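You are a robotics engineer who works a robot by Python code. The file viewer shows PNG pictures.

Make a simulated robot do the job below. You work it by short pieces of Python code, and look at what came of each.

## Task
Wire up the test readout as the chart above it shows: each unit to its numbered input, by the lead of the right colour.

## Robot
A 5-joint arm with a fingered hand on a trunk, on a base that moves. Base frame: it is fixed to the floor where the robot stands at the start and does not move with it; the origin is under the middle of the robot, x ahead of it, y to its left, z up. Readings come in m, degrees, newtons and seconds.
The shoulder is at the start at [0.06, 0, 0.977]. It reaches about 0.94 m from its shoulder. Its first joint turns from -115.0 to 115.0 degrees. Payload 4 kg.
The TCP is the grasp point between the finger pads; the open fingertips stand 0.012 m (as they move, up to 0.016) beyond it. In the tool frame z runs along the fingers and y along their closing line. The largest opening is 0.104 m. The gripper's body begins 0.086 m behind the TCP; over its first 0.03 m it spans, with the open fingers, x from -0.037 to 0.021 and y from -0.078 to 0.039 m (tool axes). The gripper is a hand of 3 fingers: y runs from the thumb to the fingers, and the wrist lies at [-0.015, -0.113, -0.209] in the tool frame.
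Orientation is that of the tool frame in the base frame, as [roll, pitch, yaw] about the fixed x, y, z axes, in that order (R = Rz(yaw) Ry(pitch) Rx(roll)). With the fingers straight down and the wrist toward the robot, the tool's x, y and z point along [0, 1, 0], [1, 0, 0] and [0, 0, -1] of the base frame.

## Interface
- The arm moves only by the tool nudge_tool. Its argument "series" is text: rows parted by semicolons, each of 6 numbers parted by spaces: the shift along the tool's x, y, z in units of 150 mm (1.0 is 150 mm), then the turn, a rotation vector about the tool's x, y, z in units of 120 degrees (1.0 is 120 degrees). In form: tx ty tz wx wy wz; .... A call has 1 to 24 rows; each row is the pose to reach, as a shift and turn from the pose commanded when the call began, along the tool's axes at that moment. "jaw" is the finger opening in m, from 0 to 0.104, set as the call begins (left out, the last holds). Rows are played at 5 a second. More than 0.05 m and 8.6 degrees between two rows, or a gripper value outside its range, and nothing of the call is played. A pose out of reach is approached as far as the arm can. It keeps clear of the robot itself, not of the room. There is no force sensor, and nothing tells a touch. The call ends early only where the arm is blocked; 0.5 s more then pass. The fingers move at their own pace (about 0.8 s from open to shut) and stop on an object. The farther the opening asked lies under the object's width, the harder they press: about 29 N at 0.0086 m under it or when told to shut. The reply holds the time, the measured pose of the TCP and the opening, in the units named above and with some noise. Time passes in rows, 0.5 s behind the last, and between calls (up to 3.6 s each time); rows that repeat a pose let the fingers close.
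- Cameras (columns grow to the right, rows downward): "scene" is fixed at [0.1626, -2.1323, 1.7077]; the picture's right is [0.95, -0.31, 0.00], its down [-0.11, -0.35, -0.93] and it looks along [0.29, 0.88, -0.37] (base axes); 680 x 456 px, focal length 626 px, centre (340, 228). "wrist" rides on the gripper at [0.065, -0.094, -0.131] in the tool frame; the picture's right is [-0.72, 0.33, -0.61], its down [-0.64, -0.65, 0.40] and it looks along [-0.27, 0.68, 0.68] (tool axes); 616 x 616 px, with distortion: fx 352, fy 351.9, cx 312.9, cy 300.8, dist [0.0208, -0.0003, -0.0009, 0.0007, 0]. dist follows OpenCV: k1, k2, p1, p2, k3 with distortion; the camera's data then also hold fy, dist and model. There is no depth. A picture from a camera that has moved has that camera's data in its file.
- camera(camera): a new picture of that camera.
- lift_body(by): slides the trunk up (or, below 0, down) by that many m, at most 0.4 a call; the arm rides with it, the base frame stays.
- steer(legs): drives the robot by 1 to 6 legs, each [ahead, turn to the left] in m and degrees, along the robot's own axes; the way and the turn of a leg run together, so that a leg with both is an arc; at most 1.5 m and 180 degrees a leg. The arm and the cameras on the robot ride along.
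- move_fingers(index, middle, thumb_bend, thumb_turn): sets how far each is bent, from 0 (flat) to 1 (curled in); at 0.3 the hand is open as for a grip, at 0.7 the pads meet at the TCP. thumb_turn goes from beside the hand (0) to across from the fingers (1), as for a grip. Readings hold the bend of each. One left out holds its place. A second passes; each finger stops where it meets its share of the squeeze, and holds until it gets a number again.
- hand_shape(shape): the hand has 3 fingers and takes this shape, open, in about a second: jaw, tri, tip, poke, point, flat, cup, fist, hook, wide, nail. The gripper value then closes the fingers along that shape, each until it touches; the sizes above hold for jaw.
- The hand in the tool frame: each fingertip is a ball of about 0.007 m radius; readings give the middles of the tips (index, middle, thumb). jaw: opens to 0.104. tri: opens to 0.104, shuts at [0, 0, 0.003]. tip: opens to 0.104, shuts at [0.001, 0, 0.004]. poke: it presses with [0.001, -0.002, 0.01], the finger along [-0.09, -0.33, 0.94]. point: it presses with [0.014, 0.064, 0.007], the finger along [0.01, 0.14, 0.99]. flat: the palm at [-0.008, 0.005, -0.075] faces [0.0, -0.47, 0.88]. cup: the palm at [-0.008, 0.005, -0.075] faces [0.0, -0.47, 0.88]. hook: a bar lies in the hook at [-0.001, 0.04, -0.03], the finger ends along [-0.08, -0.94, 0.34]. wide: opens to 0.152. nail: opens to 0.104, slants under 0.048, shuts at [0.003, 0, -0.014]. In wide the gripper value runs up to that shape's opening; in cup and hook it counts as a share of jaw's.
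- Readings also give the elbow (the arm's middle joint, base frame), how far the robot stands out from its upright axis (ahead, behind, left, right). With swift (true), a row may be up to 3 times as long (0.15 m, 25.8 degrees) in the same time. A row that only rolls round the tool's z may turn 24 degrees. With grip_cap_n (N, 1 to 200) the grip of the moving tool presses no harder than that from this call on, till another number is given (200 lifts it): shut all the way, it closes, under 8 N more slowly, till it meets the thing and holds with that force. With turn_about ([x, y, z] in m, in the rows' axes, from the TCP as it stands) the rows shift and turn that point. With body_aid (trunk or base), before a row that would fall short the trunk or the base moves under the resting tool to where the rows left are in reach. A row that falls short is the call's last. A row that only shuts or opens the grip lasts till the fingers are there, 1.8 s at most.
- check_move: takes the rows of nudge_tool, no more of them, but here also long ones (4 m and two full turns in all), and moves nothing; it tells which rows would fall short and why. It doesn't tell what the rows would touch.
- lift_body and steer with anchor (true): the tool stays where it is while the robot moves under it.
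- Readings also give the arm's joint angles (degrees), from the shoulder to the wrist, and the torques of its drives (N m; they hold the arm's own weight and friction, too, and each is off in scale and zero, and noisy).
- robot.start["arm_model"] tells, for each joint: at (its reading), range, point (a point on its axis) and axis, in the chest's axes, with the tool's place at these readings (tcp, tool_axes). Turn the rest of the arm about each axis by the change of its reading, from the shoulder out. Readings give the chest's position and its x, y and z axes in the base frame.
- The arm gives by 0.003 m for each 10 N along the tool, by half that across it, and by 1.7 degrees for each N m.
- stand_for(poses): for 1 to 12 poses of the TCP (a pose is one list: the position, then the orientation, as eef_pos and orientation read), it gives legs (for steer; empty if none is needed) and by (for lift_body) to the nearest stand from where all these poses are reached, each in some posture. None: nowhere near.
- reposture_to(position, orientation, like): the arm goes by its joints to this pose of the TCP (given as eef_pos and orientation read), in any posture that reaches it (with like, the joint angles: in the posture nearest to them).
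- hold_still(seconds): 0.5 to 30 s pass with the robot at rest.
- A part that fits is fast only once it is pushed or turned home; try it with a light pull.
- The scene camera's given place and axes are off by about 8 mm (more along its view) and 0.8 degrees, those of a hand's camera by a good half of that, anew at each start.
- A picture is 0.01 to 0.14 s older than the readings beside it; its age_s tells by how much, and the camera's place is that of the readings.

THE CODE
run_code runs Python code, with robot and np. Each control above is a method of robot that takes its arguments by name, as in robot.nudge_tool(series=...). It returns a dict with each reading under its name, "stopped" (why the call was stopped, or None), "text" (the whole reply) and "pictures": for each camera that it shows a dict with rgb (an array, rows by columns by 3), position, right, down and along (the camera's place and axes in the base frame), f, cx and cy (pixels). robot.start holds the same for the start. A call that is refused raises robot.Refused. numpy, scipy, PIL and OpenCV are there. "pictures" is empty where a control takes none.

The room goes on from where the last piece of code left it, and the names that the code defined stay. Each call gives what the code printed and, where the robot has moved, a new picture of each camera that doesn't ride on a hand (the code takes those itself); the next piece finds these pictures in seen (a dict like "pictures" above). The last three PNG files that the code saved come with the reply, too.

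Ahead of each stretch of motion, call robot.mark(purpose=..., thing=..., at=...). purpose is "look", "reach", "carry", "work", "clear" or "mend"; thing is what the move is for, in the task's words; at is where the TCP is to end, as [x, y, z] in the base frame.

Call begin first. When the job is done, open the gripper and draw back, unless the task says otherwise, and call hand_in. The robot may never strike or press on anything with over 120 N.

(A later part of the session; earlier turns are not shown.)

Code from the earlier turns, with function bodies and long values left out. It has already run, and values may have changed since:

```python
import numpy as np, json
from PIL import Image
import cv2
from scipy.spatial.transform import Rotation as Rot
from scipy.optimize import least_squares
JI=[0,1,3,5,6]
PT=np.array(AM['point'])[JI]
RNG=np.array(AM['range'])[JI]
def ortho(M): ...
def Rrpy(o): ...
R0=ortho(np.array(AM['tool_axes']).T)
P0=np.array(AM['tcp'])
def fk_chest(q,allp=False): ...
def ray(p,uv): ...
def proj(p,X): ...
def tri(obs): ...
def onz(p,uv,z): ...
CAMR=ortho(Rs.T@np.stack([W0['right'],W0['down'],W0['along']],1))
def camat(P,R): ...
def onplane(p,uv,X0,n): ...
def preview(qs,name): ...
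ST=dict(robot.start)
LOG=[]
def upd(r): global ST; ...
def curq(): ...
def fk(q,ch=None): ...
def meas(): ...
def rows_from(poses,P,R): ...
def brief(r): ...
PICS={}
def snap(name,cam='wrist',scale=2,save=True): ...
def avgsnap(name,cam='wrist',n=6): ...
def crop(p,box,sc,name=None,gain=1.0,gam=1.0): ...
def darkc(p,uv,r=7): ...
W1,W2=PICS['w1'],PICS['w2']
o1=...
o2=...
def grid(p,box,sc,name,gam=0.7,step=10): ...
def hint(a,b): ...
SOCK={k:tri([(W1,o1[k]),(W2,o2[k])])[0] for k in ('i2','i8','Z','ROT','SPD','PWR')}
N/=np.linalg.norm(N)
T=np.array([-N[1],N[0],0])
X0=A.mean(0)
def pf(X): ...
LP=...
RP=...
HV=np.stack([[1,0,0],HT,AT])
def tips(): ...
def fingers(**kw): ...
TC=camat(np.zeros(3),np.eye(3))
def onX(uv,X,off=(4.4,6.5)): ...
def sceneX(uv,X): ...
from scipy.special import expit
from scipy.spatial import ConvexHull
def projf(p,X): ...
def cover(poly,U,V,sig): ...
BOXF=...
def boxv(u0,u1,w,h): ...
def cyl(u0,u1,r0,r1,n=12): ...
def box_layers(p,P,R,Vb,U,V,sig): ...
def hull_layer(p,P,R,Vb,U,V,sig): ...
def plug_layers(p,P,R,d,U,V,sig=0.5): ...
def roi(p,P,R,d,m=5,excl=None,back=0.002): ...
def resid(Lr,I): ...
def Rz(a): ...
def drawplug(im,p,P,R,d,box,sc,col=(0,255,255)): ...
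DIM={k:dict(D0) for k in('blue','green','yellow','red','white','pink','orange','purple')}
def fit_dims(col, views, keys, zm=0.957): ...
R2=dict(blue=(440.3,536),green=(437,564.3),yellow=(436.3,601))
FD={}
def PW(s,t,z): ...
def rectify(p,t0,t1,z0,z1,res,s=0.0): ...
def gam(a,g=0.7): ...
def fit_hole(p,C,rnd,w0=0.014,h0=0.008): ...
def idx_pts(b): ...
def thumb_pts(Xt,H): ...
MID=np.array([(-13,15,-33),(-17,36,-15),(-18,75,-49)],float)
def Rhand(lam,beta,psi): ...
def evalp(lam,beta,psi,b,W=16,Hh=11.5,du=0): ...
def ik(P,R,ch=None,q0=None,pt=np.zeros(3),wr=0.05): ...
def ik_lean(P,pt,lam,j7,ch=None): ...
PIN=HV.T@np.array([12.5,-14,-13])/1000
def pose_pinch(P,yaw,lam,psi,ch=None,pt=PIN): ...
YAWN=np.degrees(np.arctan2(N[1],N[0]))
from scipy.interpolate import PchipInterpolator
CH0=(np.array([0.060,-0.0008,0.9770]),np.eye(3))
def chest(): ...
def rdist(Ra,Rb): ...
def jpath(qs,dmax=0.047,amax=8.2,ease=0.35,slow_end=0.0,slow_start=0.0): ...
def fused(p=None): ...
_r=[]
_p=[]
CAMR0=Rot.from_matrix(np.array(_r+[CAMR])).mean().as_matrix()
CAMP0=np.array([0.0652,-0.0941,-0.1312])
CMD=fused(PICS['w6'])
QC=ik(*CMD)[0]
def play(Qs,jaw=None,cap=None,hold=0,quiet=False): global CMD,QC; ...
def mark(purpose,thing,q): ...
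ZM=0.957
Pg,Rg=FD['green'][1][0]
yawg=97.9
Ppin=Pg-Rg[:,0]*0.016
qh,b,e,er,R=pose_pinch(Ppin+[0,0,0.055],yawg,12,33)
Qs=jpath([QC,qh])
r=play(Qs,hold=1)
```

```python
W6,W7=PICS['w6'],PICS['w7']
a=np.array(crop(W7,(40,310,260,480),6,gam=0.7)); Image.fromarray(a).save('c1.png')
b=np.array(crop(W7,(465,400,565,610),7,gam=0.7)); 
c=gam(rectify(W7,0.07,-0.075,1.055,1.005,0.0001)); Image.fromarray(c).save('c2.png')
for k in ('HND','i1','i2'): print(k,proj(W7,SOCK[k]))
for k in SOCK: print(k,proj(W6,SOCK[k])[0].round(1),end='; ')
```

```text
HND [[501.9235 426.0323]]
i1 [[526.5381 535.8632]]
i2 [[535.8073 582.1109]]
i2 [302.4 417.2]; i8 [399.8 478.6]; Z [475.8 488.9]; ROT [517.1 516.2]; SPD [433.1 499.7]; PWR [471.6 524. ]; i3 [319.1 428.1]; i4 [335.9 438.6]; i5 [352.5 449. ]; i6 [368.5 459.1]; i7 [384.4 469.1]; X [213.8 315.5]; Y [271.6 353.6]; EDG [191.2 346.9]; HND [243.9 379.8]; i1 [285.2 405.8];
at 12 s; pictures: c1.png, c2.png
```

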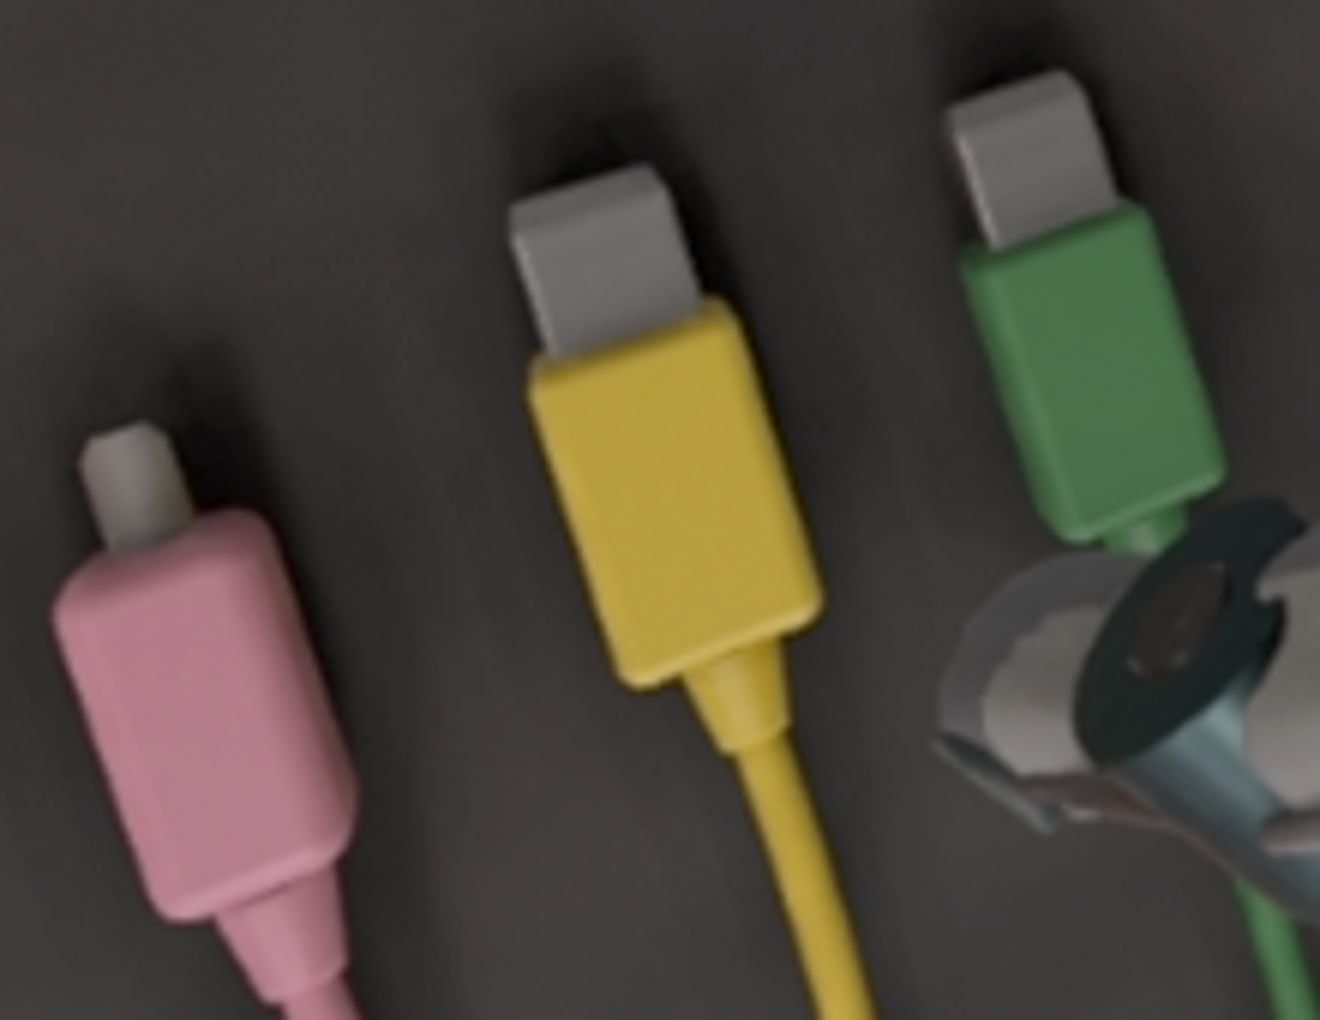

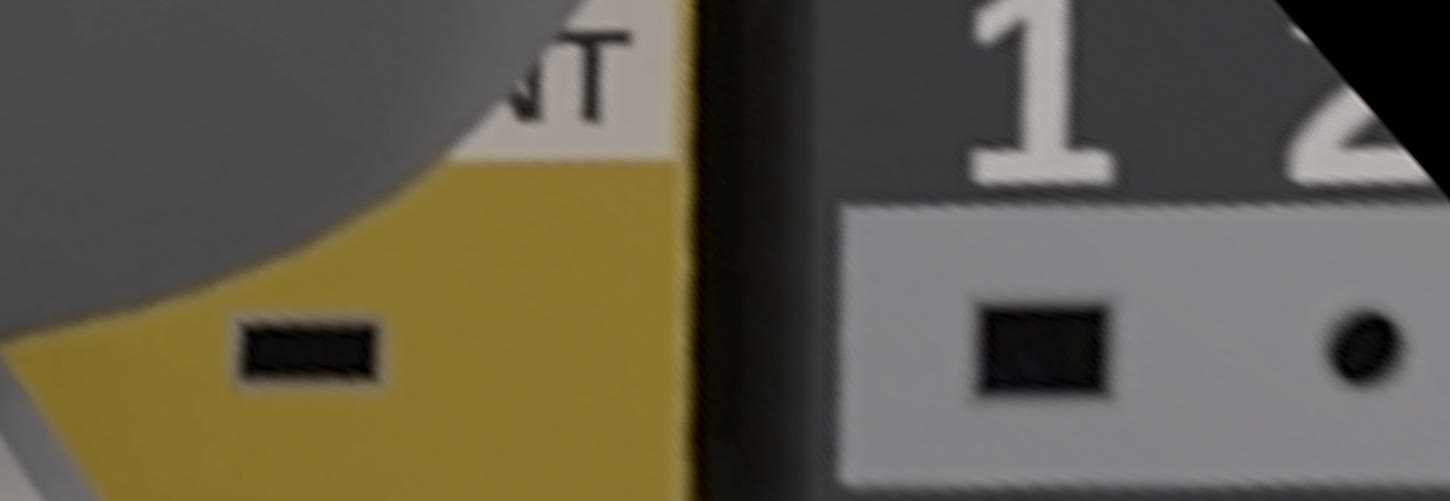

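```python
def toolmeas(p):
    st=p['st']; ch=(np.array(st['chest position']),np.eye(3))
    if abs(ch[0][0]-0.06)<0.005: ch=(np.array([CH0[0][0],CH0[0][1],CH0[0][2] if abs(ch[0][2]-CH0[0][2])<0.002 else ch[0][2]]),np.eye(3))
    Pf,Rf=fk(np.array(st['joint angles'])[JI],ch); M=ortho(np.stack([p['right'],p['down'],p['along']],1)); Rt=M@CAMR0.T
    Rm=Rot.from_matrix(np.array([Rrpy(st['orientation']),Rf,Rt])).mean().as_matrix()
    return np.average([st['eef_pos'],Pf,p['position']-Rm@CAMP0],0,weights=[1,0.6,1]),Rm
CAL=dict(P=CAMP0.copy(),R=CAMR0.copy())
def campose(p,P,R,cal=None):
    cal=cal or CAL; c=dict(p); M=R@cal['R']; c.update(position=P+R@cal['P'],right=M[:,0],down=M[:,1],along=M[:,2]); return c
RND=('i2','i5','i8','SPD','PWR','EDG')
def holepx(p,uv0,k,win=(0.011,0.008)):
    C=onplane(p,uv0,X0,N); rnd=k in RND; w0=0.0065 if rnd else 0.0133; h0=0.0048 if k in('i7','HND') else 0.0084
    def poly(x,g=0):
        if rnd: a=np.arange(16)*np.pi/8; q=np.stack([np.cos(a),np.sin(a)],1)*(x[2]/2+g)
        else: q=np.array([[-1,-1],[1,-1],[1,1],[-1,1]])*(x[2:4]/2+g)
        q=(q+x[:2])/1000; return projf(p,C+q[:,:1]*T+q[:,1:]*np.array([0,0,1.]))
    M=np.zeros((616,616),np.uint8); q=np.array([[-1,-1],[1,-1],[1,1],[-1,1]])*win
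    cv2.fillConvexPoly(M,np.round(projf(p,C+q[:,:1]*T+q[:,1:]*np.array([0,0,1.]))).astype(np.int32),1); V,U=np.nonzero(M); I=p['rgb'][V,U].astype(float);U=U.astype(float);V=V.astype(float)
    def f(x):
        c=cover(poly(x),U,V,0.45); c2=cover(poly(x,1.3),U,V,0.45); return np.concatenate([resid(np.array([c,c2-c,1-c2]),I),(x[2:]-[w0*1000,h0*1000])*20])
    x=least_squares(f,[0,0,w0*1000,h0*1000]).x
    return projf(p,C+x[0]/1000*T+[0,0,x[1]/1000])[0],x
W5=PICS['w5']
OBS={}
OBS['w1']={k:holepx(W1,o1[k],k)[0] for k in o1 if k!='i2'}
OBS['w5']={k:holepx(W5,o2[k]+[1.3,0.8],k)[0] for k in ('X','Y','EDG','HND','i7','i8','Z','ROT','SPD','PWR')}
OBS['w2']={k:holepx(W2,o2[k],k)[0] for k in ('X','Y','EDG','HND','i1','i2','i8','Z','ROT','SPD','PWR')}
OBS['w6']={k:holepx(W6,uv,k)[0] for k,uv in dict(X=(213,317),Y=(271,355),EDG=(190,349),HND=(243,381.5),i6=(368.3,460.5),i7=(384,470),i8=(399.5,480),Z=(475.5,490.5),ROT=(516,517),SPD=(432.5,501),PWR=(470.5,525.5)).items()}
OBS['w7']={}
for k,uv in dict(HND=(490.5,429),i1=(514.5,538.5),i2=(525,585)).items():
    OBS['w7'][k],x=holepx(W7,uv,k); print(k,x)
for k in ('blue','green','yellow','red'): DIM[k].update(L=0.028,W=0.016,H=0.012,Ln=0.013,Wn=0.0125,Hn=0.0075,Lb=0.009,rb0=0.0042,rb1=0.003)
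DIM['white'].update(L=0.028,W=0.016,H=0.012,Ln=0.010,Wn=0.013,Hn=0.0042,Lb=0.009,rb0=0.0042,rb1=0.003)
for k in ('orange','purple','pink'): DIM[k].update(L=0.026,W=0.013,H=0.013,Lb=0.009,rb0=0.0042,rb1=0.003)
for k in ('orange','purple'): DIM[k].update(Ln=0.0305,Wn=0.0063,Hn=0.0063)
DIM['pink'].update(Ln=0.0095,Wn=0.0055,Hn=0.0055)
def fit_mat(p,col,P,yaw,excl=None,zm=None):
    d=DIM[col]; z=(ZM if zm is None else zm)+d['H']/2; x=np.array([P[0]*1000,P[1]*1000,yaw])
    for sig,m in ((1.6,8),(0.5,4)):
        U,V,I=roi(p,np.array([x[0]/1000,x[1]/1000,z]),Rz(x[2]),d,m=m,excl=excl)
        s_=least_squares(lambda x:resid(plug_layers(p,np.array([x[0]/1000,x[1]/1000,z]),Rz(x[2]),d,U,V,sig),I),x,max_nfev=30); x=s_.x
    return np.array([x[0]/1000,x[1]/1000,z]),x[2],np.std(s_.fun)
def plugobs(p,col,uv,yaw):
    C=onz(p,uv,ZM+0.012)+Rz(yaw)@[0.014,0,0]; P,y,e=fit_mat(p,col,C,yaw); return projf(p,P-Rz(y)[:,0]*0.008+[0,0,0.004])[0]
for k in ('blue','green','yellow','pink','red'): OBS['w2']['L'+k]=plugobs(W2,k,LP[k],95)
for k in ('blue','green','yellow'): OBS['w2']['R'+k]=plugobs(W2,k,R2[k],-84); OBS['w1']['R'+k]=plugobs(W1,k,RP[k],-84)
for k,uv in dict(blue=(171,404),green=(125,454),yellow=(102,484),pink=(81,521),red=(27,544.5)).items(): OBS['w6']['L'+k]=plugobs(W6,k,uv,95)
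OBS['w6']['Rblue']=plugobs(W6,'blue',(440,578),-85)
for k,uv in dict(green=(223,370),yellow=(152,392),pink=(74,430)).items(): OBS['w7']['L'+k]=plugobs(W7,k,uv,96)
grid(W7,(180,325,340,465),8,'c1.png',gam=0.6)
```

```text
HND [-0.1703 -0.3379 13.7561  5.7594]
i1 [ 0.0519 -0.0755 13.2313  9.281 ]
i2 [0.0059 0.0599 7.5643 8.4   ]
at 12 s; pictures: c1.png
```

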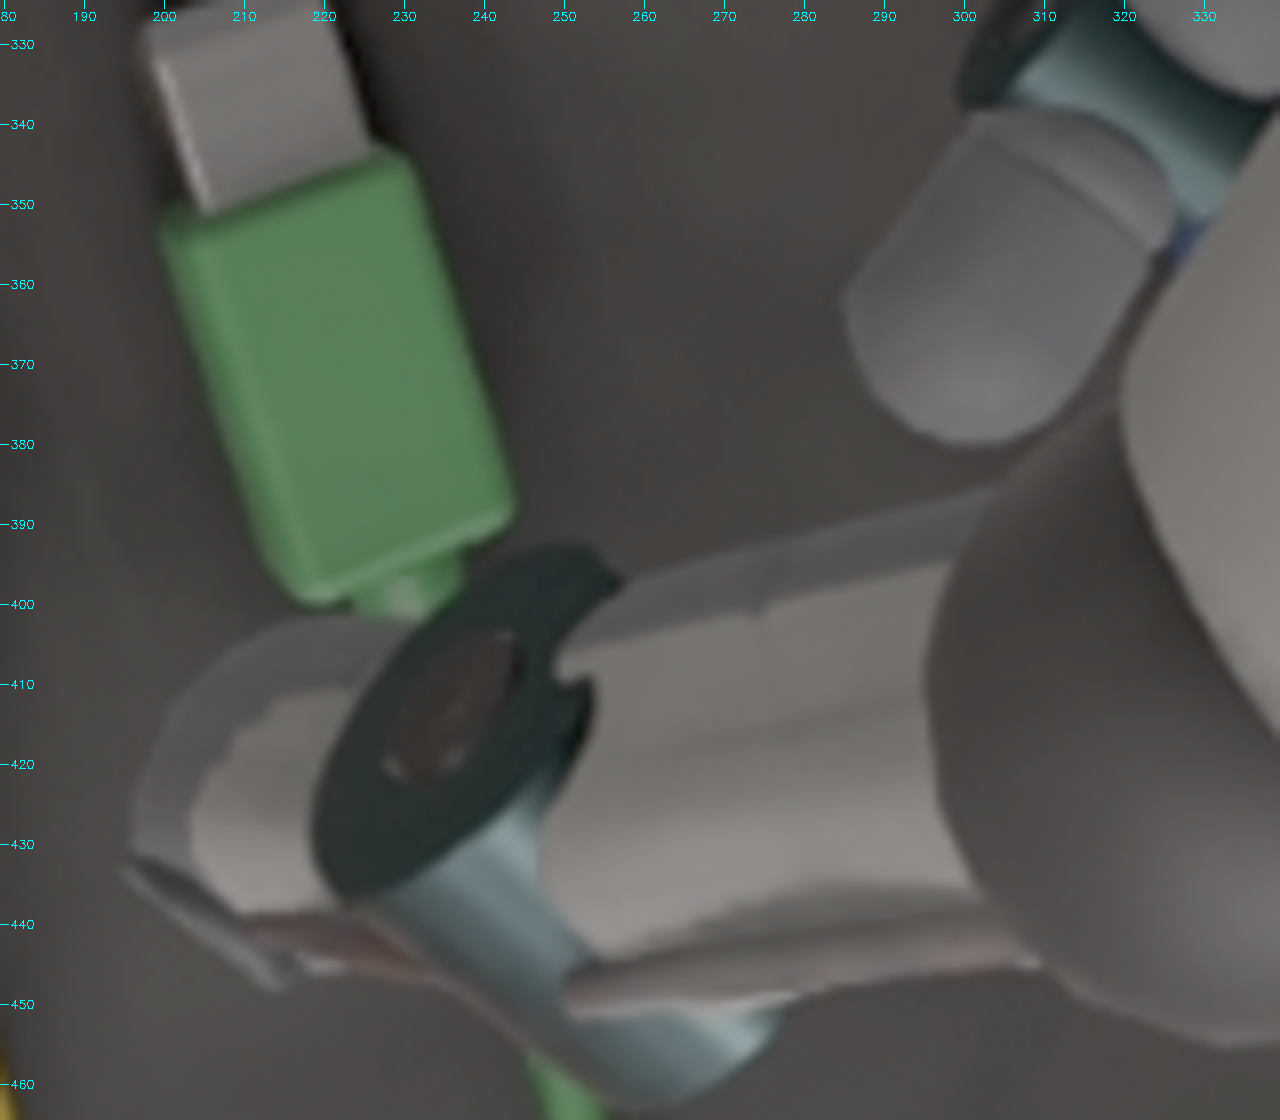

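```python
SN=['X','Y','EDG','HND','i1','i2','i3','i4','i5','i6','i7','i8','Z','ROT','SPD','PWR']; UP=('X','Y','Z','ROT')
TIPOBS=[(np.array([0.0040,-0.0078,-0.0076]),(301,364.3),1.5),(np.array([0.0226,-0.0458,0.0018]),(220.5,426),2.5),(np.array([0.0213,-0.0321,0.0018]),(238.5,396),2.5),(np.array([0.0059,0.0587,0.0031]),(329,283.5),1.5)]
def run_ba(OBS,verbose=True):
    vs=list(OBS); pn=sorted({k for v in vs for k in OBS[v] if k not in SN}); TM={v:toolmeas(PICS[v]) for v in vs}
    t0=pf(np.array([SOCK[k] for k in SN]))[:,1]
    P0s=[]
    for k in pn:
        v=[v for v in vs if k in OBS[v]][0]; P0s.append(onz(campose(PICS[v],*TM[v]),OBS[v][k],ZM+0.010)[:2])
    x0=np.concatenate([np.zeros(6),np.zeros(6*len(vs)),[0,0,1030,1110,0],t0*1000,[ZM*1000+10],np.ravel(P0s)*1000]); a=6+6*len(vs)
    Xc=PW(0,-0.135,0)
    def un(x):
        cal=dict(P=CAMP0+x[:3]/1000,R=CAMR0@Rot.from_rotvec(x[3:6],degrees=True).as_matrix())
        tp={v:(TM[v][0]+x[6+6*i:9+6*i]/1000,Rot.from_rotvec(x[9+6*i:12+6*i],degrees=True).as_matrix()@TM[v][1]) for i,v in enumerate(vs)}
        n=Rz(x[a+1])@N; t=Rz(x[a+1])@T; L={}
        for i,k in enumerate(SN): L[k]=Xc+n*(x[a]+(x[a+4] if k[0]=='i' else 0))/1000+t*(x[a+5+i]/1000+0.135)+np.array([0,0,x[a+3 if k in UP else a+2]/1000])
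        for i,k in enumerate(pn): L[k]=np.array([x[a+22+2*i],x[a+23+2*i],x[a+21]])/1000
        return cal,tp,L,n,t
    def f(x,split=False):
        cal,tp,L,n,t=un(x); out={}
        for v in vs:
            ks=list(OBS[v]); c=campose(PICS[v],*tp[v],cal); out[v]=((projf(c,np.array([L[k] for k in ks]))-np.array([OBS[v][k] for k in ks]))/np.array([0.2 if k in SN else 0.35 for k in ks])[:,None]).ravel()
        c=campose(W7,np.zeros(3),np.eye(3),cal); out['tips']=np.concatenate([(projf(c,X)[0]-uv)/s_ for X,uv,s_ in TIPOBS])
        out['pri']=np.concatenate([x[:3]/4,x[3:6]/0.4,x[6:a]/np.tile([0.5,.5,.5,.08,.08,.08],len(vs)),[x[a+4]/0.5],np.diff(x[a+9:a+17],2)/0.05])
        return out if split else np.concatenate(list(out.values()))
    s_=least_squares(f,x0,loss='soft_l1',f_scale=2.0); x=s_.x; cov=np.linalg.inv(s_.jac.T@s_.jac); sd=np.sqrt(np.diag(cov))
    if verbose:
        print('cal',x[:6].round(2),'sd',sd[:6].round(2)); print('plane',x[a:a+5].round(2),sd[a:a+5].round(2),'plug z',x[a+21].round(2),sd[a+21].round(2)); print('t',dict(zip(SN,x[a+5:a+21].round(1).tolist())))
        o=f(x,True)
        for i,v in enumerate(vs): print(v,'rms',np.sqrt(np.mean(o[v]**2)).round(2),'pose corr',x[6+6*i:12+6*i].round(2))
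        print('tips',o['tips'].round(1))
    return un(x)
cal,tp,LM,n_,t_=run_ba(OBS)
```

```text
cal [-2.6  -1.44 -1.53 -0.29 -0.37 -0.15] sd [0.69 1.   1.21 0.1  0.1  0.1 ]
plane [  -8.15    0.52 1029.77 1109.8     0.01] [1.24 0.14 1.66 1.52 0.13] plug z 969.49 1.65
t {'X': 126.7, 'Y': 42.6, 'EDG': 126.8, 'HND': 42.7, 'i1': -27.3, 'i2': -58.3, 'i3': -89.3, 'i4': -120.3, 'i5': -151.3, 'i6': -182.3, 'i7': -213.3, 'i8': -244.3, 'Z': -313.2, 'ROT': -396.9, 'SPD': -313.0, 'PWR': -397.0}
w1 rms 0.23 pose corr [-0.06  0.03  0.05  0.02  0.   -0.02]
w5 rms 0.41 pose corr [ 0.14 -0.02  0.12 -0.   -0.01 -0.01]
w2 rms 0.31 pose corr [-0.44 -0.42 -0.14 -0.03  0.05  0.04]
w6 rms 0.37 pose corr [ 0.26  0.29 -0.12 -0.01 -0.04 -0.01]
w7 rms 0.38 pose corr [ 0.07  0.1   0.08  0.02  0.03 -0.01]
tips [ 0.8  1.6 -0.9 -1.7 -0.3 -0.8 -0.3  0.1]
at 12 s; pictures: none, as the robot has not moved
```

```python
def adopt(cal,tp,LM,n,t):
    global N,T,X0,YAWN,ZM,TC
    CAL.update(cal); N,T=n,t; YAWN=np.degrees(np.arctan2(N[1],N[0]))
    for k in SN: SOCK[k]=LM[k]
    X0=np.mean([SOCK[k] for k in SN],0); ZM=[v for k,v in LM.items() if k not in SN][0][2]-0.010
    for v in tp: PICS[v]['tp']=tp[v]
    TC=campose(W7,np.zeros(3),np.eye(3))
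adopt(cal,tp,LM,n_,t_)
def cam(name):
    p=PICS[name]; return campose(p,*(p['tp'] if 'tp' in p else toolmeas(p)))
Pg,yawg,e=fit_mat(cam('w7'),'green',LM['Lgreen']+Rz(97)@[0.008,0,0],97); print(Pg,yawg,e,ZM)
IT=np.array([0.0040,-0.0078,-0.0076])   # index tip in the tool frame for the insertion pinch
def rel(P,yaw,X): return (Rz(yaw).T@(X-np.array([P[0],P[1],ZM]))*1000).round(1)
tgt=np.array([Pg[0],Pg[1],ZM])+Rz(yawg)@[-0.016,-0.0175,0.0082]
q,b,e,er,R=pose_pinch(tgt,yawg,12,33,pt=IT); print(q,b,e,er)
P_,R_=fk(q)
for nm,X in (('thumb open .42',tips()[2]),('thumb shut',np.array([0.0213,-0.0321,0.0018]))): print(nm,rel(Pg,yawg,P_+R_@X))
print('drift',(PICS['w7']['tp'][0]-CMD[0])*1000)
robot.mark(purpose='reach',thing='green lead, left plug',at=P_.tolist())
r=fingers(thumb_bend=0.46); print('thumb open',rel(Pg,yawg,P_+R_@tips()[2]))
r=play(jpath([QC,q],slow_end=0.008),hold=1)
crop(avgsnap('w8',n=8),(130,250,400,480),5,'c1.png',gam=0.7)
print(tips()*1000)
```

```text
[0.6593 0.1949 0.9655] 97.03536007683812 8.068149866835727 0.9594893688478844
[-17.6707  35.3055  66.5803  66.1207 -22.1306] -79.36556708267614 1.7109994186322875e-06 0.00011845433949649853
thumb open .42 [-20.3  25.1  14.8]
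thumb shut [-15.2  13.8   9. ]
drift [ 0.4601  1.1928 -0.8029]
bend [0.77, 1.0, 0.5, 0.88] stopped None gap 0.024 
 tips tool [[4.5, -7.8, -7.6], [-10.0, -7.5, -57.9], [22.0, -41.9, 0.4]] 
 XHD [[4.5, -1.7, -10.8], [-10.0, 28.9, -50.8], [22.0, -33.7, -24.9]]
thumb open [-18.6  21.3  14.4]
t 14.8 rows 5 stopped None | err mm [-0.1  0.9  3.6] deg [-0.14  0.58 -0.  ] | q [-17.7  35.8  65.1  67.7 -22.1] gap 0.0252
[[  4.5  -7.8  -7.6]
 [-10.   -7.5 -57.9]
 [ 21.9 -43.2   2.1]]
at 15 s; pictures: scene, c1.png
```

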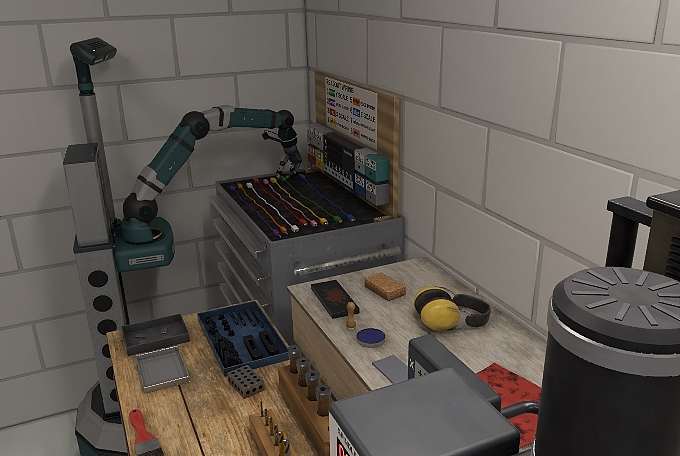

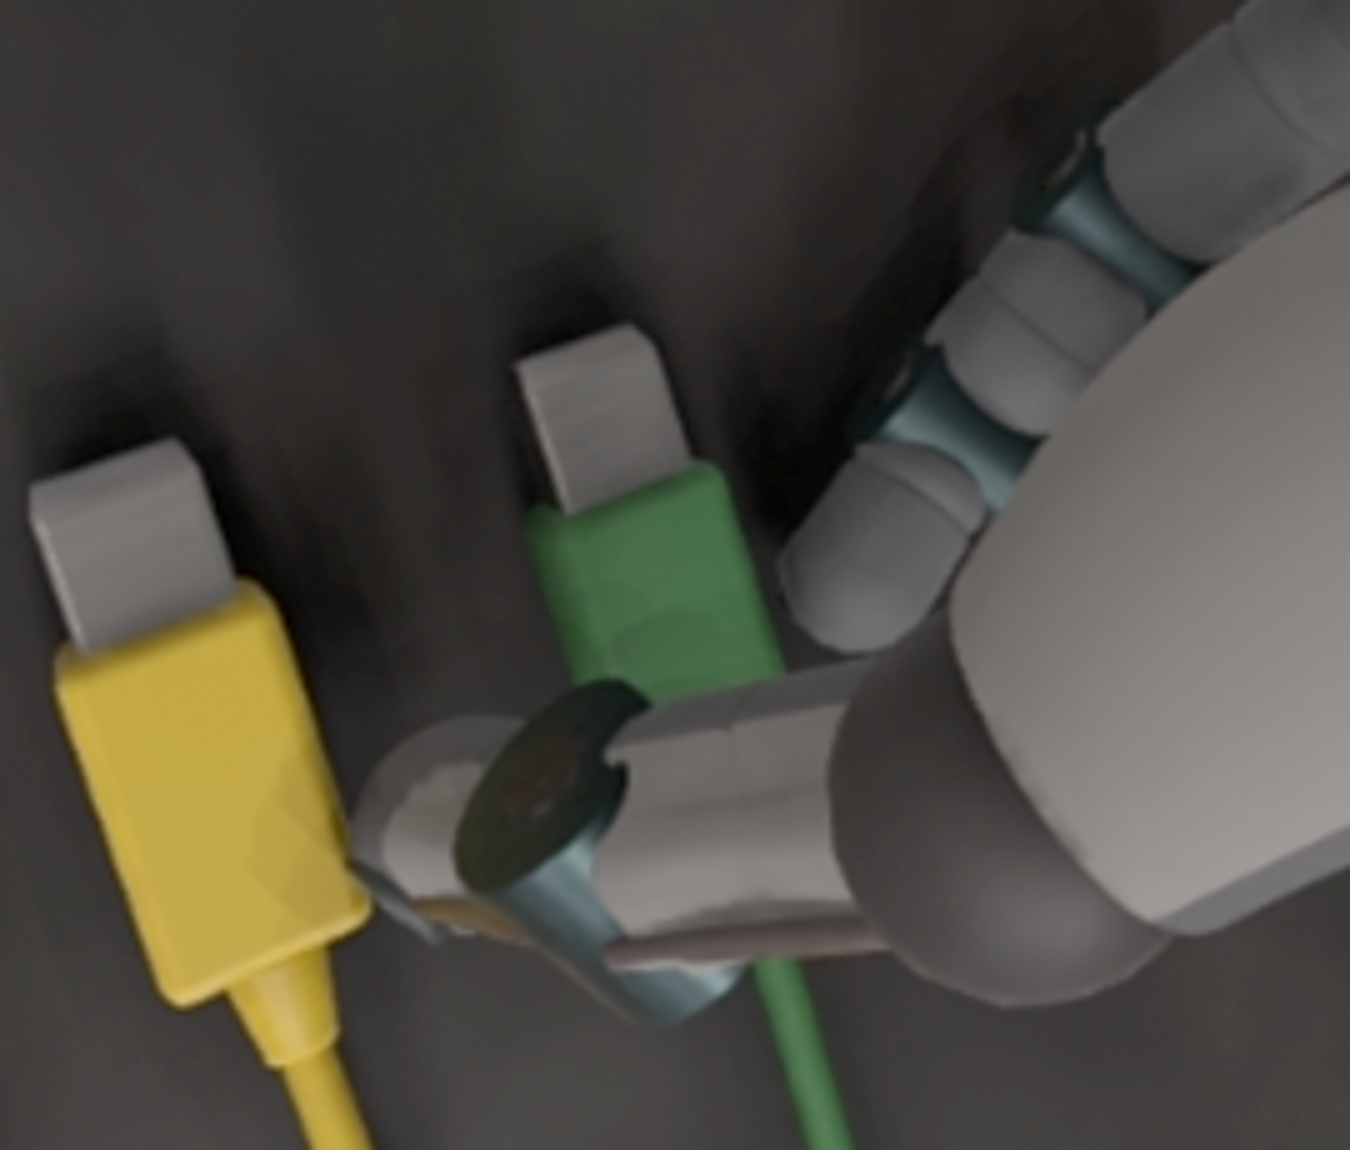

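```python
for l in LOG[-4:]: print(l['time_s'],np.array(l['joint torques'])[JI],np.array(l['joint angles'])[JI],l['chest position'])
c=cam('w8'); Pt,Rt=toolmeas(PICS['w8'])
def thumbmask(pts):
    M=np.zeros((616,616),np.uint8); cv2.fillPoly(M,[np.array(pts,np.int32)],1); return M
ex=thumbmask([(196,412),(215,389),(250,381),(285,377),(280,360),(300,330),(330,290),(616,200),(616,616),(260,470),(200,440)])
P2,y2,e=fit_mat(c,'green',Pg,yawg,excl=ex); print(P2,y2,e,Pg)
Py0=fit_mat(cam('w7'),'yellow',LM['Lyellow']+Rz(97)@[0.008,0,0],96); Py1=fit_mat(c,'yellow',Py0[0],96,excl=ex); print(Py0,Py1)
for nm,X in (('index',tips()[0]),('thumb',tips()[2]),('midPIP',HV.T@MID[1]/1000),('idxDIP',HV.T@idx_pts(.77)[1]/1000)): print(nm,rel(Pg,yawg,Pt+Rt@X))
print('yellow',rel(Pg,yawg,Py1[0]))
grid(avgsnap('s6','scene',n=10),(255,130,325,200),14,'c1.png',gam=0.55,step=5)
```

```text
10.3 [  1.09 -13.05  -7.23  -1.03  -0.15] [-13.   10.1  49.9  75.8  10.4] [0.06, -0.0007, 0.9768]
12.5 [  1.08 -21.36  -8.22  -0.46  -0.13] [-17.8  36.9  55.3  75.8 -23. ] [0.0602, -0.0006, 0.9768]
13.3 [  1.08 -21.39  -8.31  -0.53  -0.18] [-17.8  36.9  55.3  75.8 -22.9] [0.06, -0.0007, 0.9768]
14.8 [ -0.62 -14.91  -4.56  -0.43   0.  ] [-17.7  35.8  65.1  67.7 -22.1] [0.0596, 0.0004, 0.9772]
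[0.6599 0.195  0.9655] 96.31547370676579 6.249183441264893 [0.6593 0.1949 0.9655]
(array([0.6237, 0.1939, 0.9655]), np.float64(96.22405281611658), np.float64(10.004928267425393)) (array([0.6216, 0.1937, 0.9655]), np.float64(96.67258790103142), np.float64(13.342613901581084))
index [-15.  -17.9  12.3]
thumb [-19.1  22.1  18. ]
midPIP [-13.  -59.5  24.9]
idxDIP [ -4.6 -30.1  15.3]
yellow [ 3.4 37.6  6. ]
at 15 s; pictures: c1.png
```

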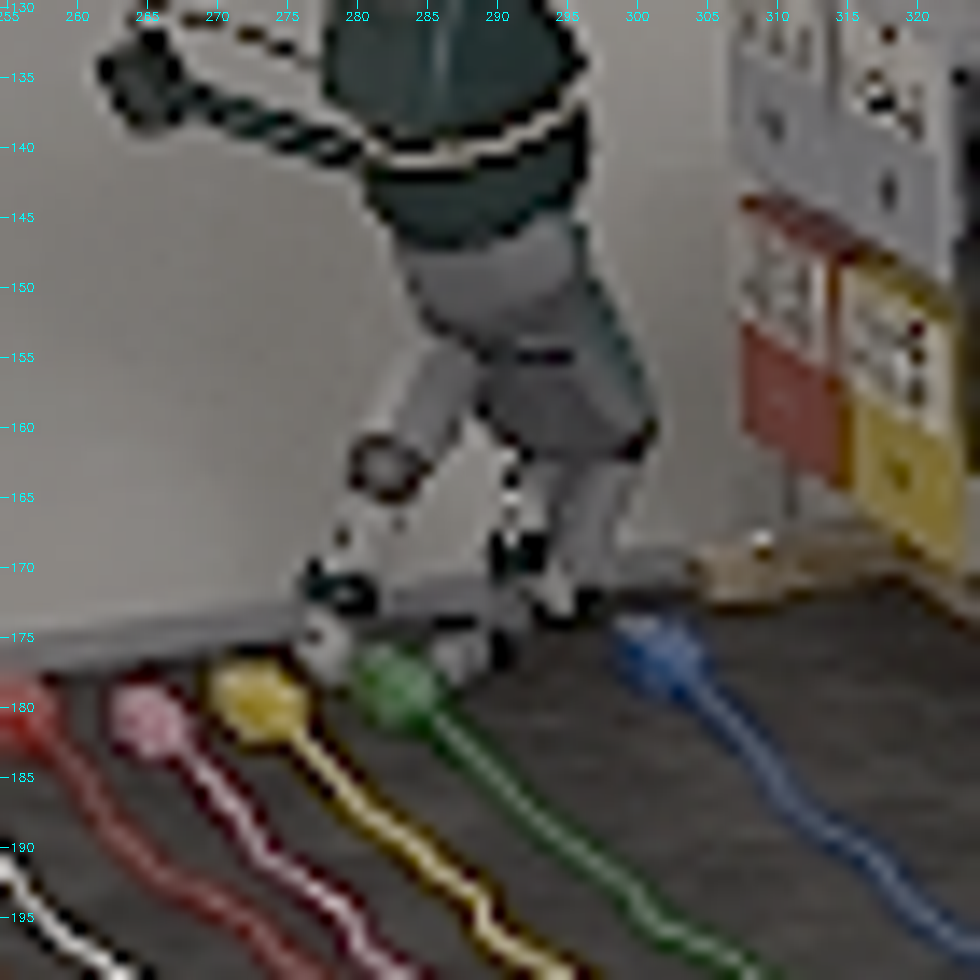

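```python
r=play([QC],cap=12)
r=fingers(thumb_bend=0.68); print(np.array(r['joint torques'])[JI],(fused()[0]-CMD[0])*1000)
crop(avgsnap('w9',n=8),(130,250,400,480),5,'c1.png',gam=0.7)
Pt,Rt=toolmeas(PICS['w9'])
for nm,X in (('index',tips()[0]),('thumb',tips()[2])): print(nm,rel(Pg,yawg,Pt+Rt@X))
```

```text
t 15.5 rows 1 stopped None | err mm [-0.1  0.7  3. ] deg [-0.21  0.72 -0.01] | q [-17.7  36.   65.   67.8 -22.1] gap 0.0268
bend [0.76, 1.0, 0.56, 0.87] stopped None gap 0.0132 
 tips tool [[4.8, -5.7, -6.3], [-10.0, -7.5, -57.9], [23.1, -24.8, 1.2]] 
 XHD [[4.8, -0.8, -8.5], [-10.0, 28.9, -50.8], [23.1, -20.5, -14.0]]
[  0.73 -18.49  -7.16  -0.57  -0.15] [ 0.2688 -0.2048  1.5926]
index [-14.8 -18.5   7.9]
thumb [-10.2   8.6   8. ]
at 17 s; pictures: scene, c1.png
```

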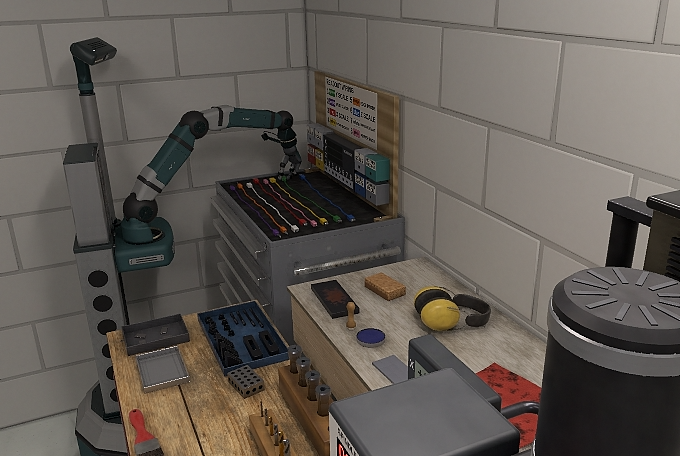

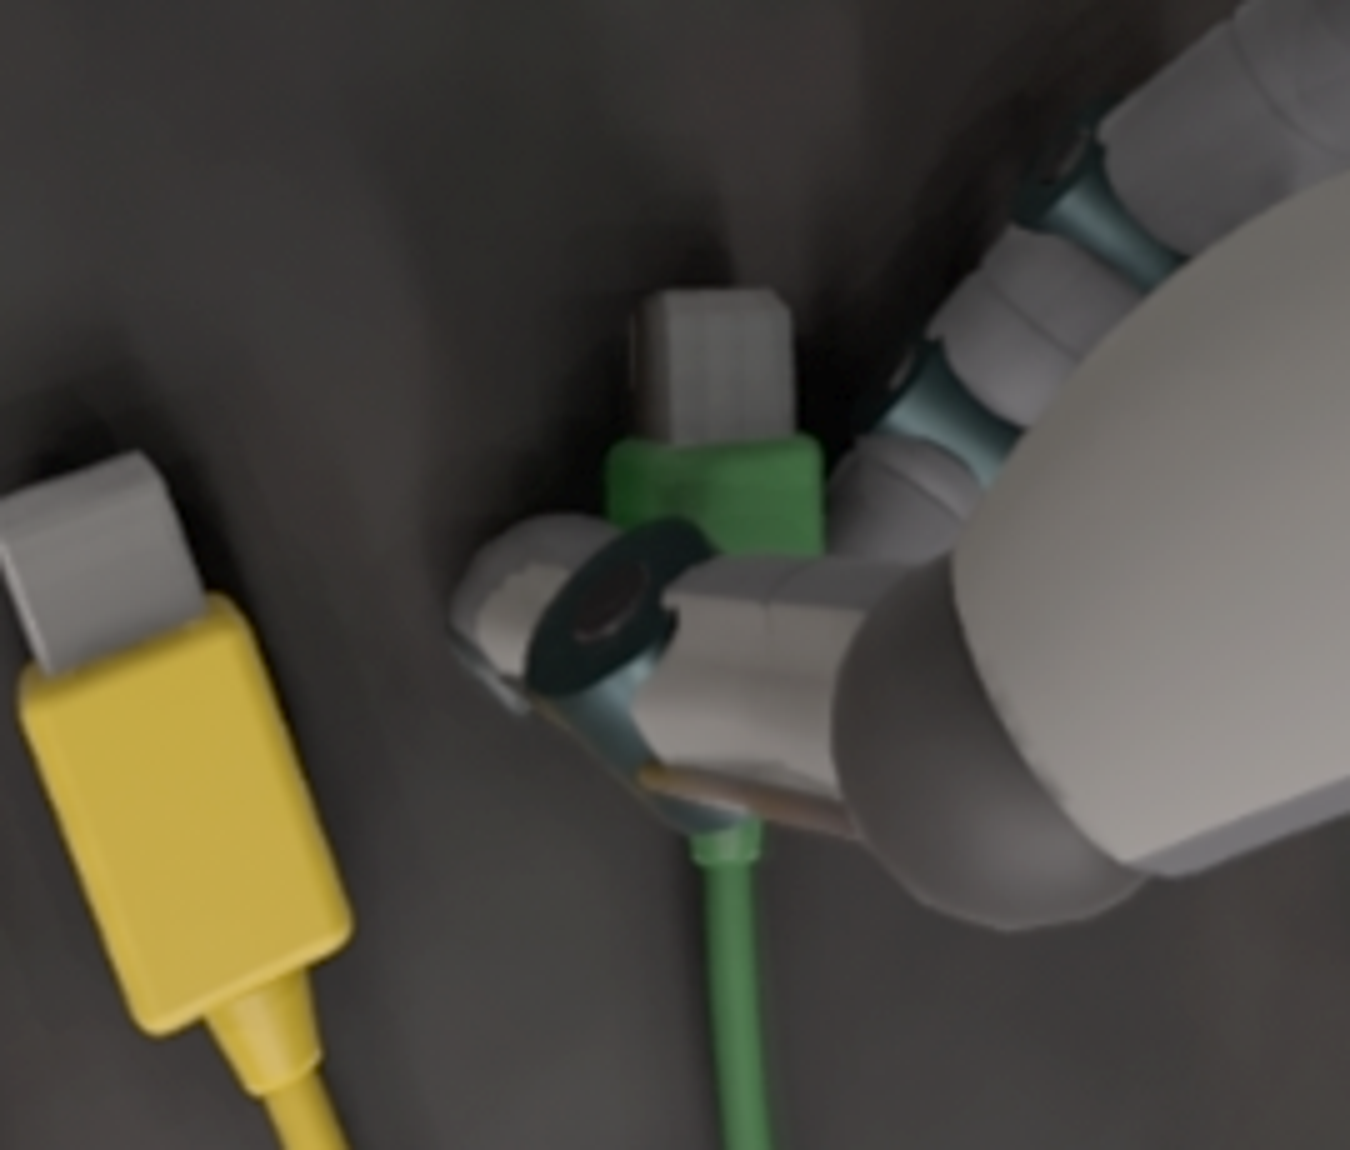

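```python
def fit_shape(col,views,keys):
    d=dict(DIM[col]); x0=np.array([v for _,P,y,_ in views for v in (P[0]*1000,P[1]*1000,y)]+[d[k]*1000 for k in keys]); ne=3*len(views)
    def un(x):
        dd=dict(d); dd.update({k:x[ne+i]/1000 for i,k in enumerate(keys)})
        if dd.get('round'): dd['Hn']=dd['Wn']
        return dd,[(np.array([x[3*i]/1000,x[3*i+1]/1000,ZM+dd['H']/2]),Rz(x[3*i+2])) for i in range(len(views))]
    dd,ps=un(x0); rois=[roi(v[0],*ps[j],dd,m=4,excl=v[3],back=0.008) for j,v in enumerate(views)]
    def f(x):
        dd,ps=un(x); return np.concatenate([resid(plug_layers(v[0],*ps[j],dd,rois[j][0],rois[j][1],0.45),rois[j][2]) for j,v in enumerate(views)]+[(x-x0)[ne:]*10])
    s_=least_squares(f,x0,max_nfev=25); dd,ps=un(s_.x); print(col,{k:round(float(dd[k]*1000),2) for k in keys},np.std(s_.fun).round(1)); return dd,ps
ex7=thumbmask([(196,412),(215,398),(235,398),(245,388),(285,385),(280,360),(300,330),(330,290),(616,200),(616,616),(260,470),(200,440)])
for col,uvs in (('yellow',None),('green',None)):
    views=[]
    for nm,key,yaw,exm in (('w7','L',96,ex7),('w6','L',96,None),('w2','L',96,None),('w1','R',-84,None),('w2','R',-84,None)):
        P,y,e=fit_mat(cam(nm),col,LM[key+col]+Rz(yaw)@[0.008,0,0],yaw,excl=exm); views.append((cam(nm),P,y,exm))
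    fit_shape(col,views,['L','W','H','Ln','Wn','Hn','Lb','rb0','rb1'])
views=[]
for nm in ('w7','w6','w2'):
    P,y,e=fit_mat(cam(nm),'pink',LM['Lpink']+Rz(96)@[0.008,0,0],96); views.append((cam(nm),P,y,None))
fit_shape('pink',views,['L','W','H','Ln','Wn','Lb','rb0','rb1'])
a=np.array(crop(PICS['w9'],(235,295,315,375),12,gam=0.6)); b=np.array(crop(PICS['w8'],(125,325,205,405),12,gam=0.6)); Image.fromarray(np.hstack([a,b])).save('c1.png')
```

```text
yellow {'L': 27.25, 'W': 15.87, 'H': 10.87, 'Ln': 13.56, 'Wn': 12.06, 'Hn': 4.08, 'Lb': 16.15, 'rb0': 4.23, 'rb1': 1.29} 8.4
green {'L': 27.56, 'W': 15.46, 'H': 11.94, 'Ln': 12.92, 'Wn': 12.35, 'Hn': 6.39, 'Lb': 10.28, 'rb0': 4.07, 'rb1': 2.12} 5.6
pink {'L': 25.85, 'W': 11.62, 'H': 12.29, 'Ln': 10.33, 'Wn': 4.95, 'Lb': 9.48, 'rb0': 4.44, 'rb1': 2.89} 10.1
at 17 s; pictures: c1.png
```

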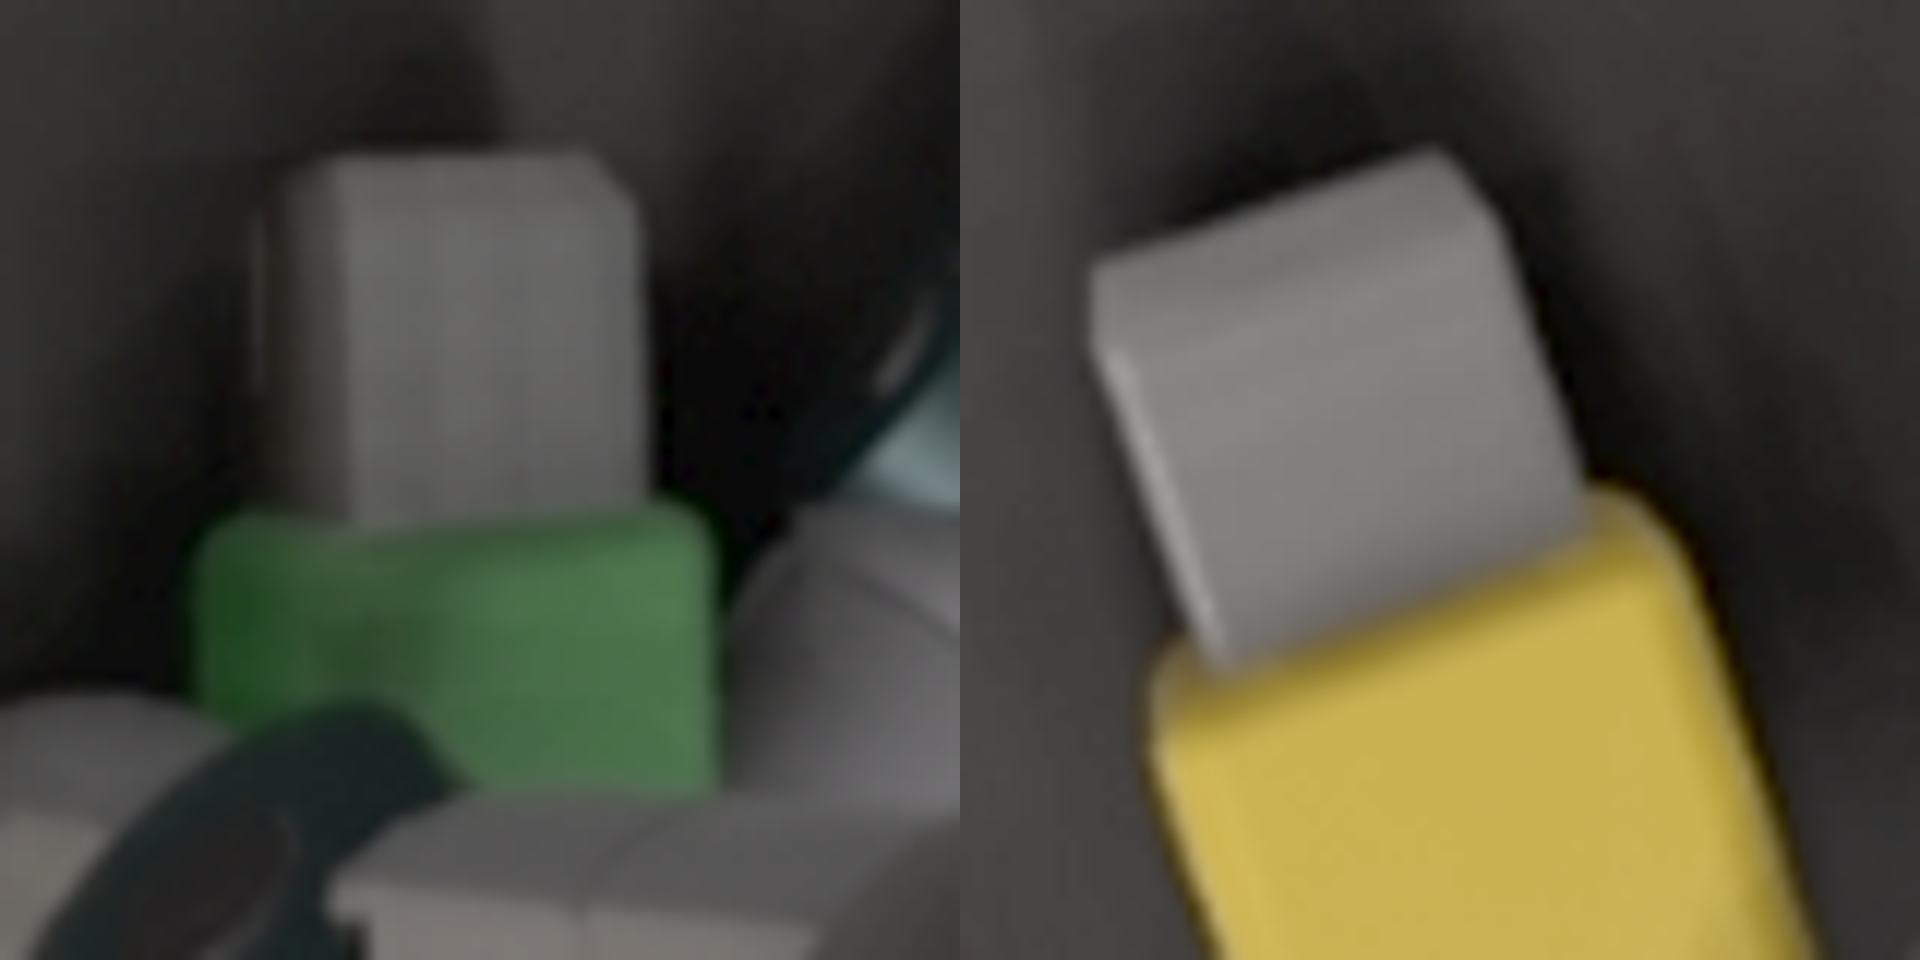

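```python
def cbox(u0,u1,w,h,c):
    out=[]
    for iu,u in enumerate((u0,u1)):
        su=1 if iu==0 else -1
        for sv in(-1,1):
            for sw in(-1,1):
                out+=[[u,sv*(w/2-c),sw*(h/2-c)],[u+su*c,sv*w/2,sw*(h/2-c)],[u+su*c,sv*(w/2-c),sw*h/2]]
    return np.array(out)
def hullcov(p,P,R,Vb,U,V,sig):
    uv=projf(p,P+Vb@R.T); a=uv[ConvexHull(uv).vertices]; e=np.roll(a,-1,0)-a; L=np.linalg.norm(e,axis=1)+1e-9
    d=((e[:,0]/L)[:,None]*(V[None]-a[:,1][:,None])-(e[:,1]/L)[:,None]*(U[None]-a[:,0][:,None])).min(0)
    return expit(d/sig),d
def faces_part(p,P,R,faces,U,V,sig,c):
    out=[]
    for F,n in faces:
        out.append(cover(projf(p,P+F@R.T),U,V,sig) if (c-F[0])@n>0 else np.zeros_like(U))
    return np.array(out)
def boxfaces(Vb,skip=()): return [(Vb[list(i)],np.array(n,float)) for j,(i,n) in enumerate(BOXF) if j not in skip]
def plug_layers(p,P,R,d,U,V,sig=0.45):
    c=R.T@(p['position']-P)
    tb,db=hullcov(p,P,R,cbox(-d['L'],0,d['W'],d['H'],d['ch']),U,V,sig)
    fb=faces_part(p,P,R,boxfaces(boxv(-d['L'],0,d['W'],d['H'])),U,V,max(sig,0.8),c); body=(fb/(fb.sum(0)+1e-4)*tb,tb)
    Ln,lt,tp_=d['Ln'],d['lt'],d['tp']
    if d.get('round'):
        r=d['Wn']/2; tn,dn=hullcov(p,P,R,np.vstack([cyl(0,Ln-lt,r,r),cyl(Ln-lt,Ln,r,r-tp_)]),U,V,sig)
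        a,b=projf(p,np.array([P,P+R[:,0]*Ln])); e=(b-a)/np.linalg.norm(b-a); s_=(e[0]*(V-a[1])-e[1]*(U-a[0])); rp=r*p['f']/np.linalg.norm(c-[Ln/2,0,0]); s_=np.clip(s_/rp,-1,1)
        w=np.array([np.clip(1-abs(s_-m)/0.5,0,1) for m in(-1,-.5,0,.5,1)]); nose=(w*tn,tn)
    else:
        A=boxv(0,Ln-lt,d['Wn'],d['Hn']); B=np.vstack([A[4:],boxv(Ln,Ln,d['Wn']-2*tp_,d['Hn']-2*tp_)[4:]])
        fr=[(F,n+(np.array([tp_/lt,0,0]) if n[0]==0 else 0)) for F,n in boxfaces(B,(0,))]
        tn,dn=hullcov(p,P,R,np.vstack([A,B[4:]]),U,V,sig); fn=faces_part(p,P,R,boxfaces(A,(0,1))+fr,U,V,sig,c); nose=(fn/(fn.sum(0)+1e-4)*tn,tn)
    t1,d1=hullcov(p,P,R,cyl(-d['L']-d['Lb'],-d['L'],d['rb1'],d['rb0']),U,V,sig); boot=(t1[None],t1)
    t2,d2=hullcov(p,P,R,cyl(-d['L']-d['Lb']-0.014,-d['L']-d['Lb'],0.002,0.002),U,V,sig); cab=(t2[None],t2)
    order=[cab,boot,body,nose] if c[0]>0 else ([nose,body,boot,cab] if c[0]<-d['L'] else [cab,nose,boot,body])
    vis=np.ones_like(U); res={}
    for lay in order[::-1]:
        res[id(lay)]=lay[0]*vis; vis=vis*(1-lay[1])
    x=(U-U.mean())/(np.ptp(U)+1); y=(V-V.mean())/(np.ptp(V)+1)
    gx=[np.clip(1-abs(x-m)/0.5,0,1) for m in(-.5,0,.5)]; gy=[np.clip(1-abs(y-m)/0.5,0,1) for m in(-.5,0,.5)]
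    return np.vstack([res[id(body)],res[id(nose)],res[id(boot)],res[id(cab)]]+[(vis*a*b)[None] for a in gx for b in gy])
def drawplug(im,p,P,R,d,box,sc,col=(0,255,255)):
    A=boxv(0,d['Ln']-d['lt'],d['Wn'],d['Hn']); B=np.vstack([A[4:],boxv(d['Ln'],d['Ln'],d['Wn']-2*d['tp'],d['Hn']-2*d['tp'])[4:]]); c=R.T@(p['position']-P)
    tr=lambda X:np.round(((projf(p,P+X@R.T)-np.array(box[:2])+.5)*sc-.5)*8).astype(np.int32)
    for Vb in [boxv(-d['L'],0,d['W'],d['H'])]+([] if d.get('round') else [A,B]):
        for F,n in boxfaces(Vb):
            if (c-F[0])@n>0 or (Vb is B and n[2]>0): cv2.polylines(im,[tr(F)],True,col,1,cv2.LINE_AA,3)
    for Vb in [cyl(-d['L']-d['Lb'],-d['L'],d['rb1'],d['rb0'])]+([np.vstack([cyl(0,d['Ln']-d['lt'],d['Wn']/2,d['Wn']/2),cyl(d['Ln'],d['Ln'],d['Wn']/2-d['tp'],d['Wn']/2-d['tp'])])] if d.get('round') else []):
        uv=tr(Vb); cv2.polylines(im,[uv[ConvexHull(uv).vertices]],True,col,1,cv2.LINE_AA,3)
for k in DIM: DIM[k].update(ch=0.0008 if not DIM[k].get('round') else 0.0015,lt=0.0028,tp=0.0013)
for k in ('blue','green','yellow','red'): DIM[k].update(Wn=0.0118,Hn=0.008,Ln=0.0135)
ex8=thumbmask([(196,412),(215,389),(250,381),(285,377),(280,360),(300,330),(330,290),(616,200),(616,616),(260,470),(200,440)])
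for col in ('yellow','green'):
    views=[]
    for nm,key,yaw,exm in (('w8','L',96,ex8),('w7','L',96,ex7),('w6','L',96,None),('w2','L',96,None),('w1','R',-84,None),('w2','R',-84,None)):
        P,y,e=fit_mat(cam(nm),col,LM[key+col]+Rz(yaw)@[0.008,0,0],yaw,excl=exm); views.append((cam(nm),P,y,exm))
    dd,ps=fit_shape(col,views,['L','W','H','Ln','Wn','Hn','lt','tp','Lb'])
```

```text
yellow {'L': 27.41, 'W': 15.87, 'H': 12.35, 'Ln': 14.06, 'Wn': 12.18, 'Hn': 3.4, 'lt': 2.27, 'tp': 0.68, 'Lb': 8.83} 8.4
green {'L': 27.99, 'W': 15.79, 'H': 11.27, 'Ln': 13.87, 'Wn': 12.42, 'Hn': 3.92, 'lt': 2.38, 'tp': 1.02, 'Lb': 7.97} 4.4
at 17 s; pictures: none, as the robot has not moved
```

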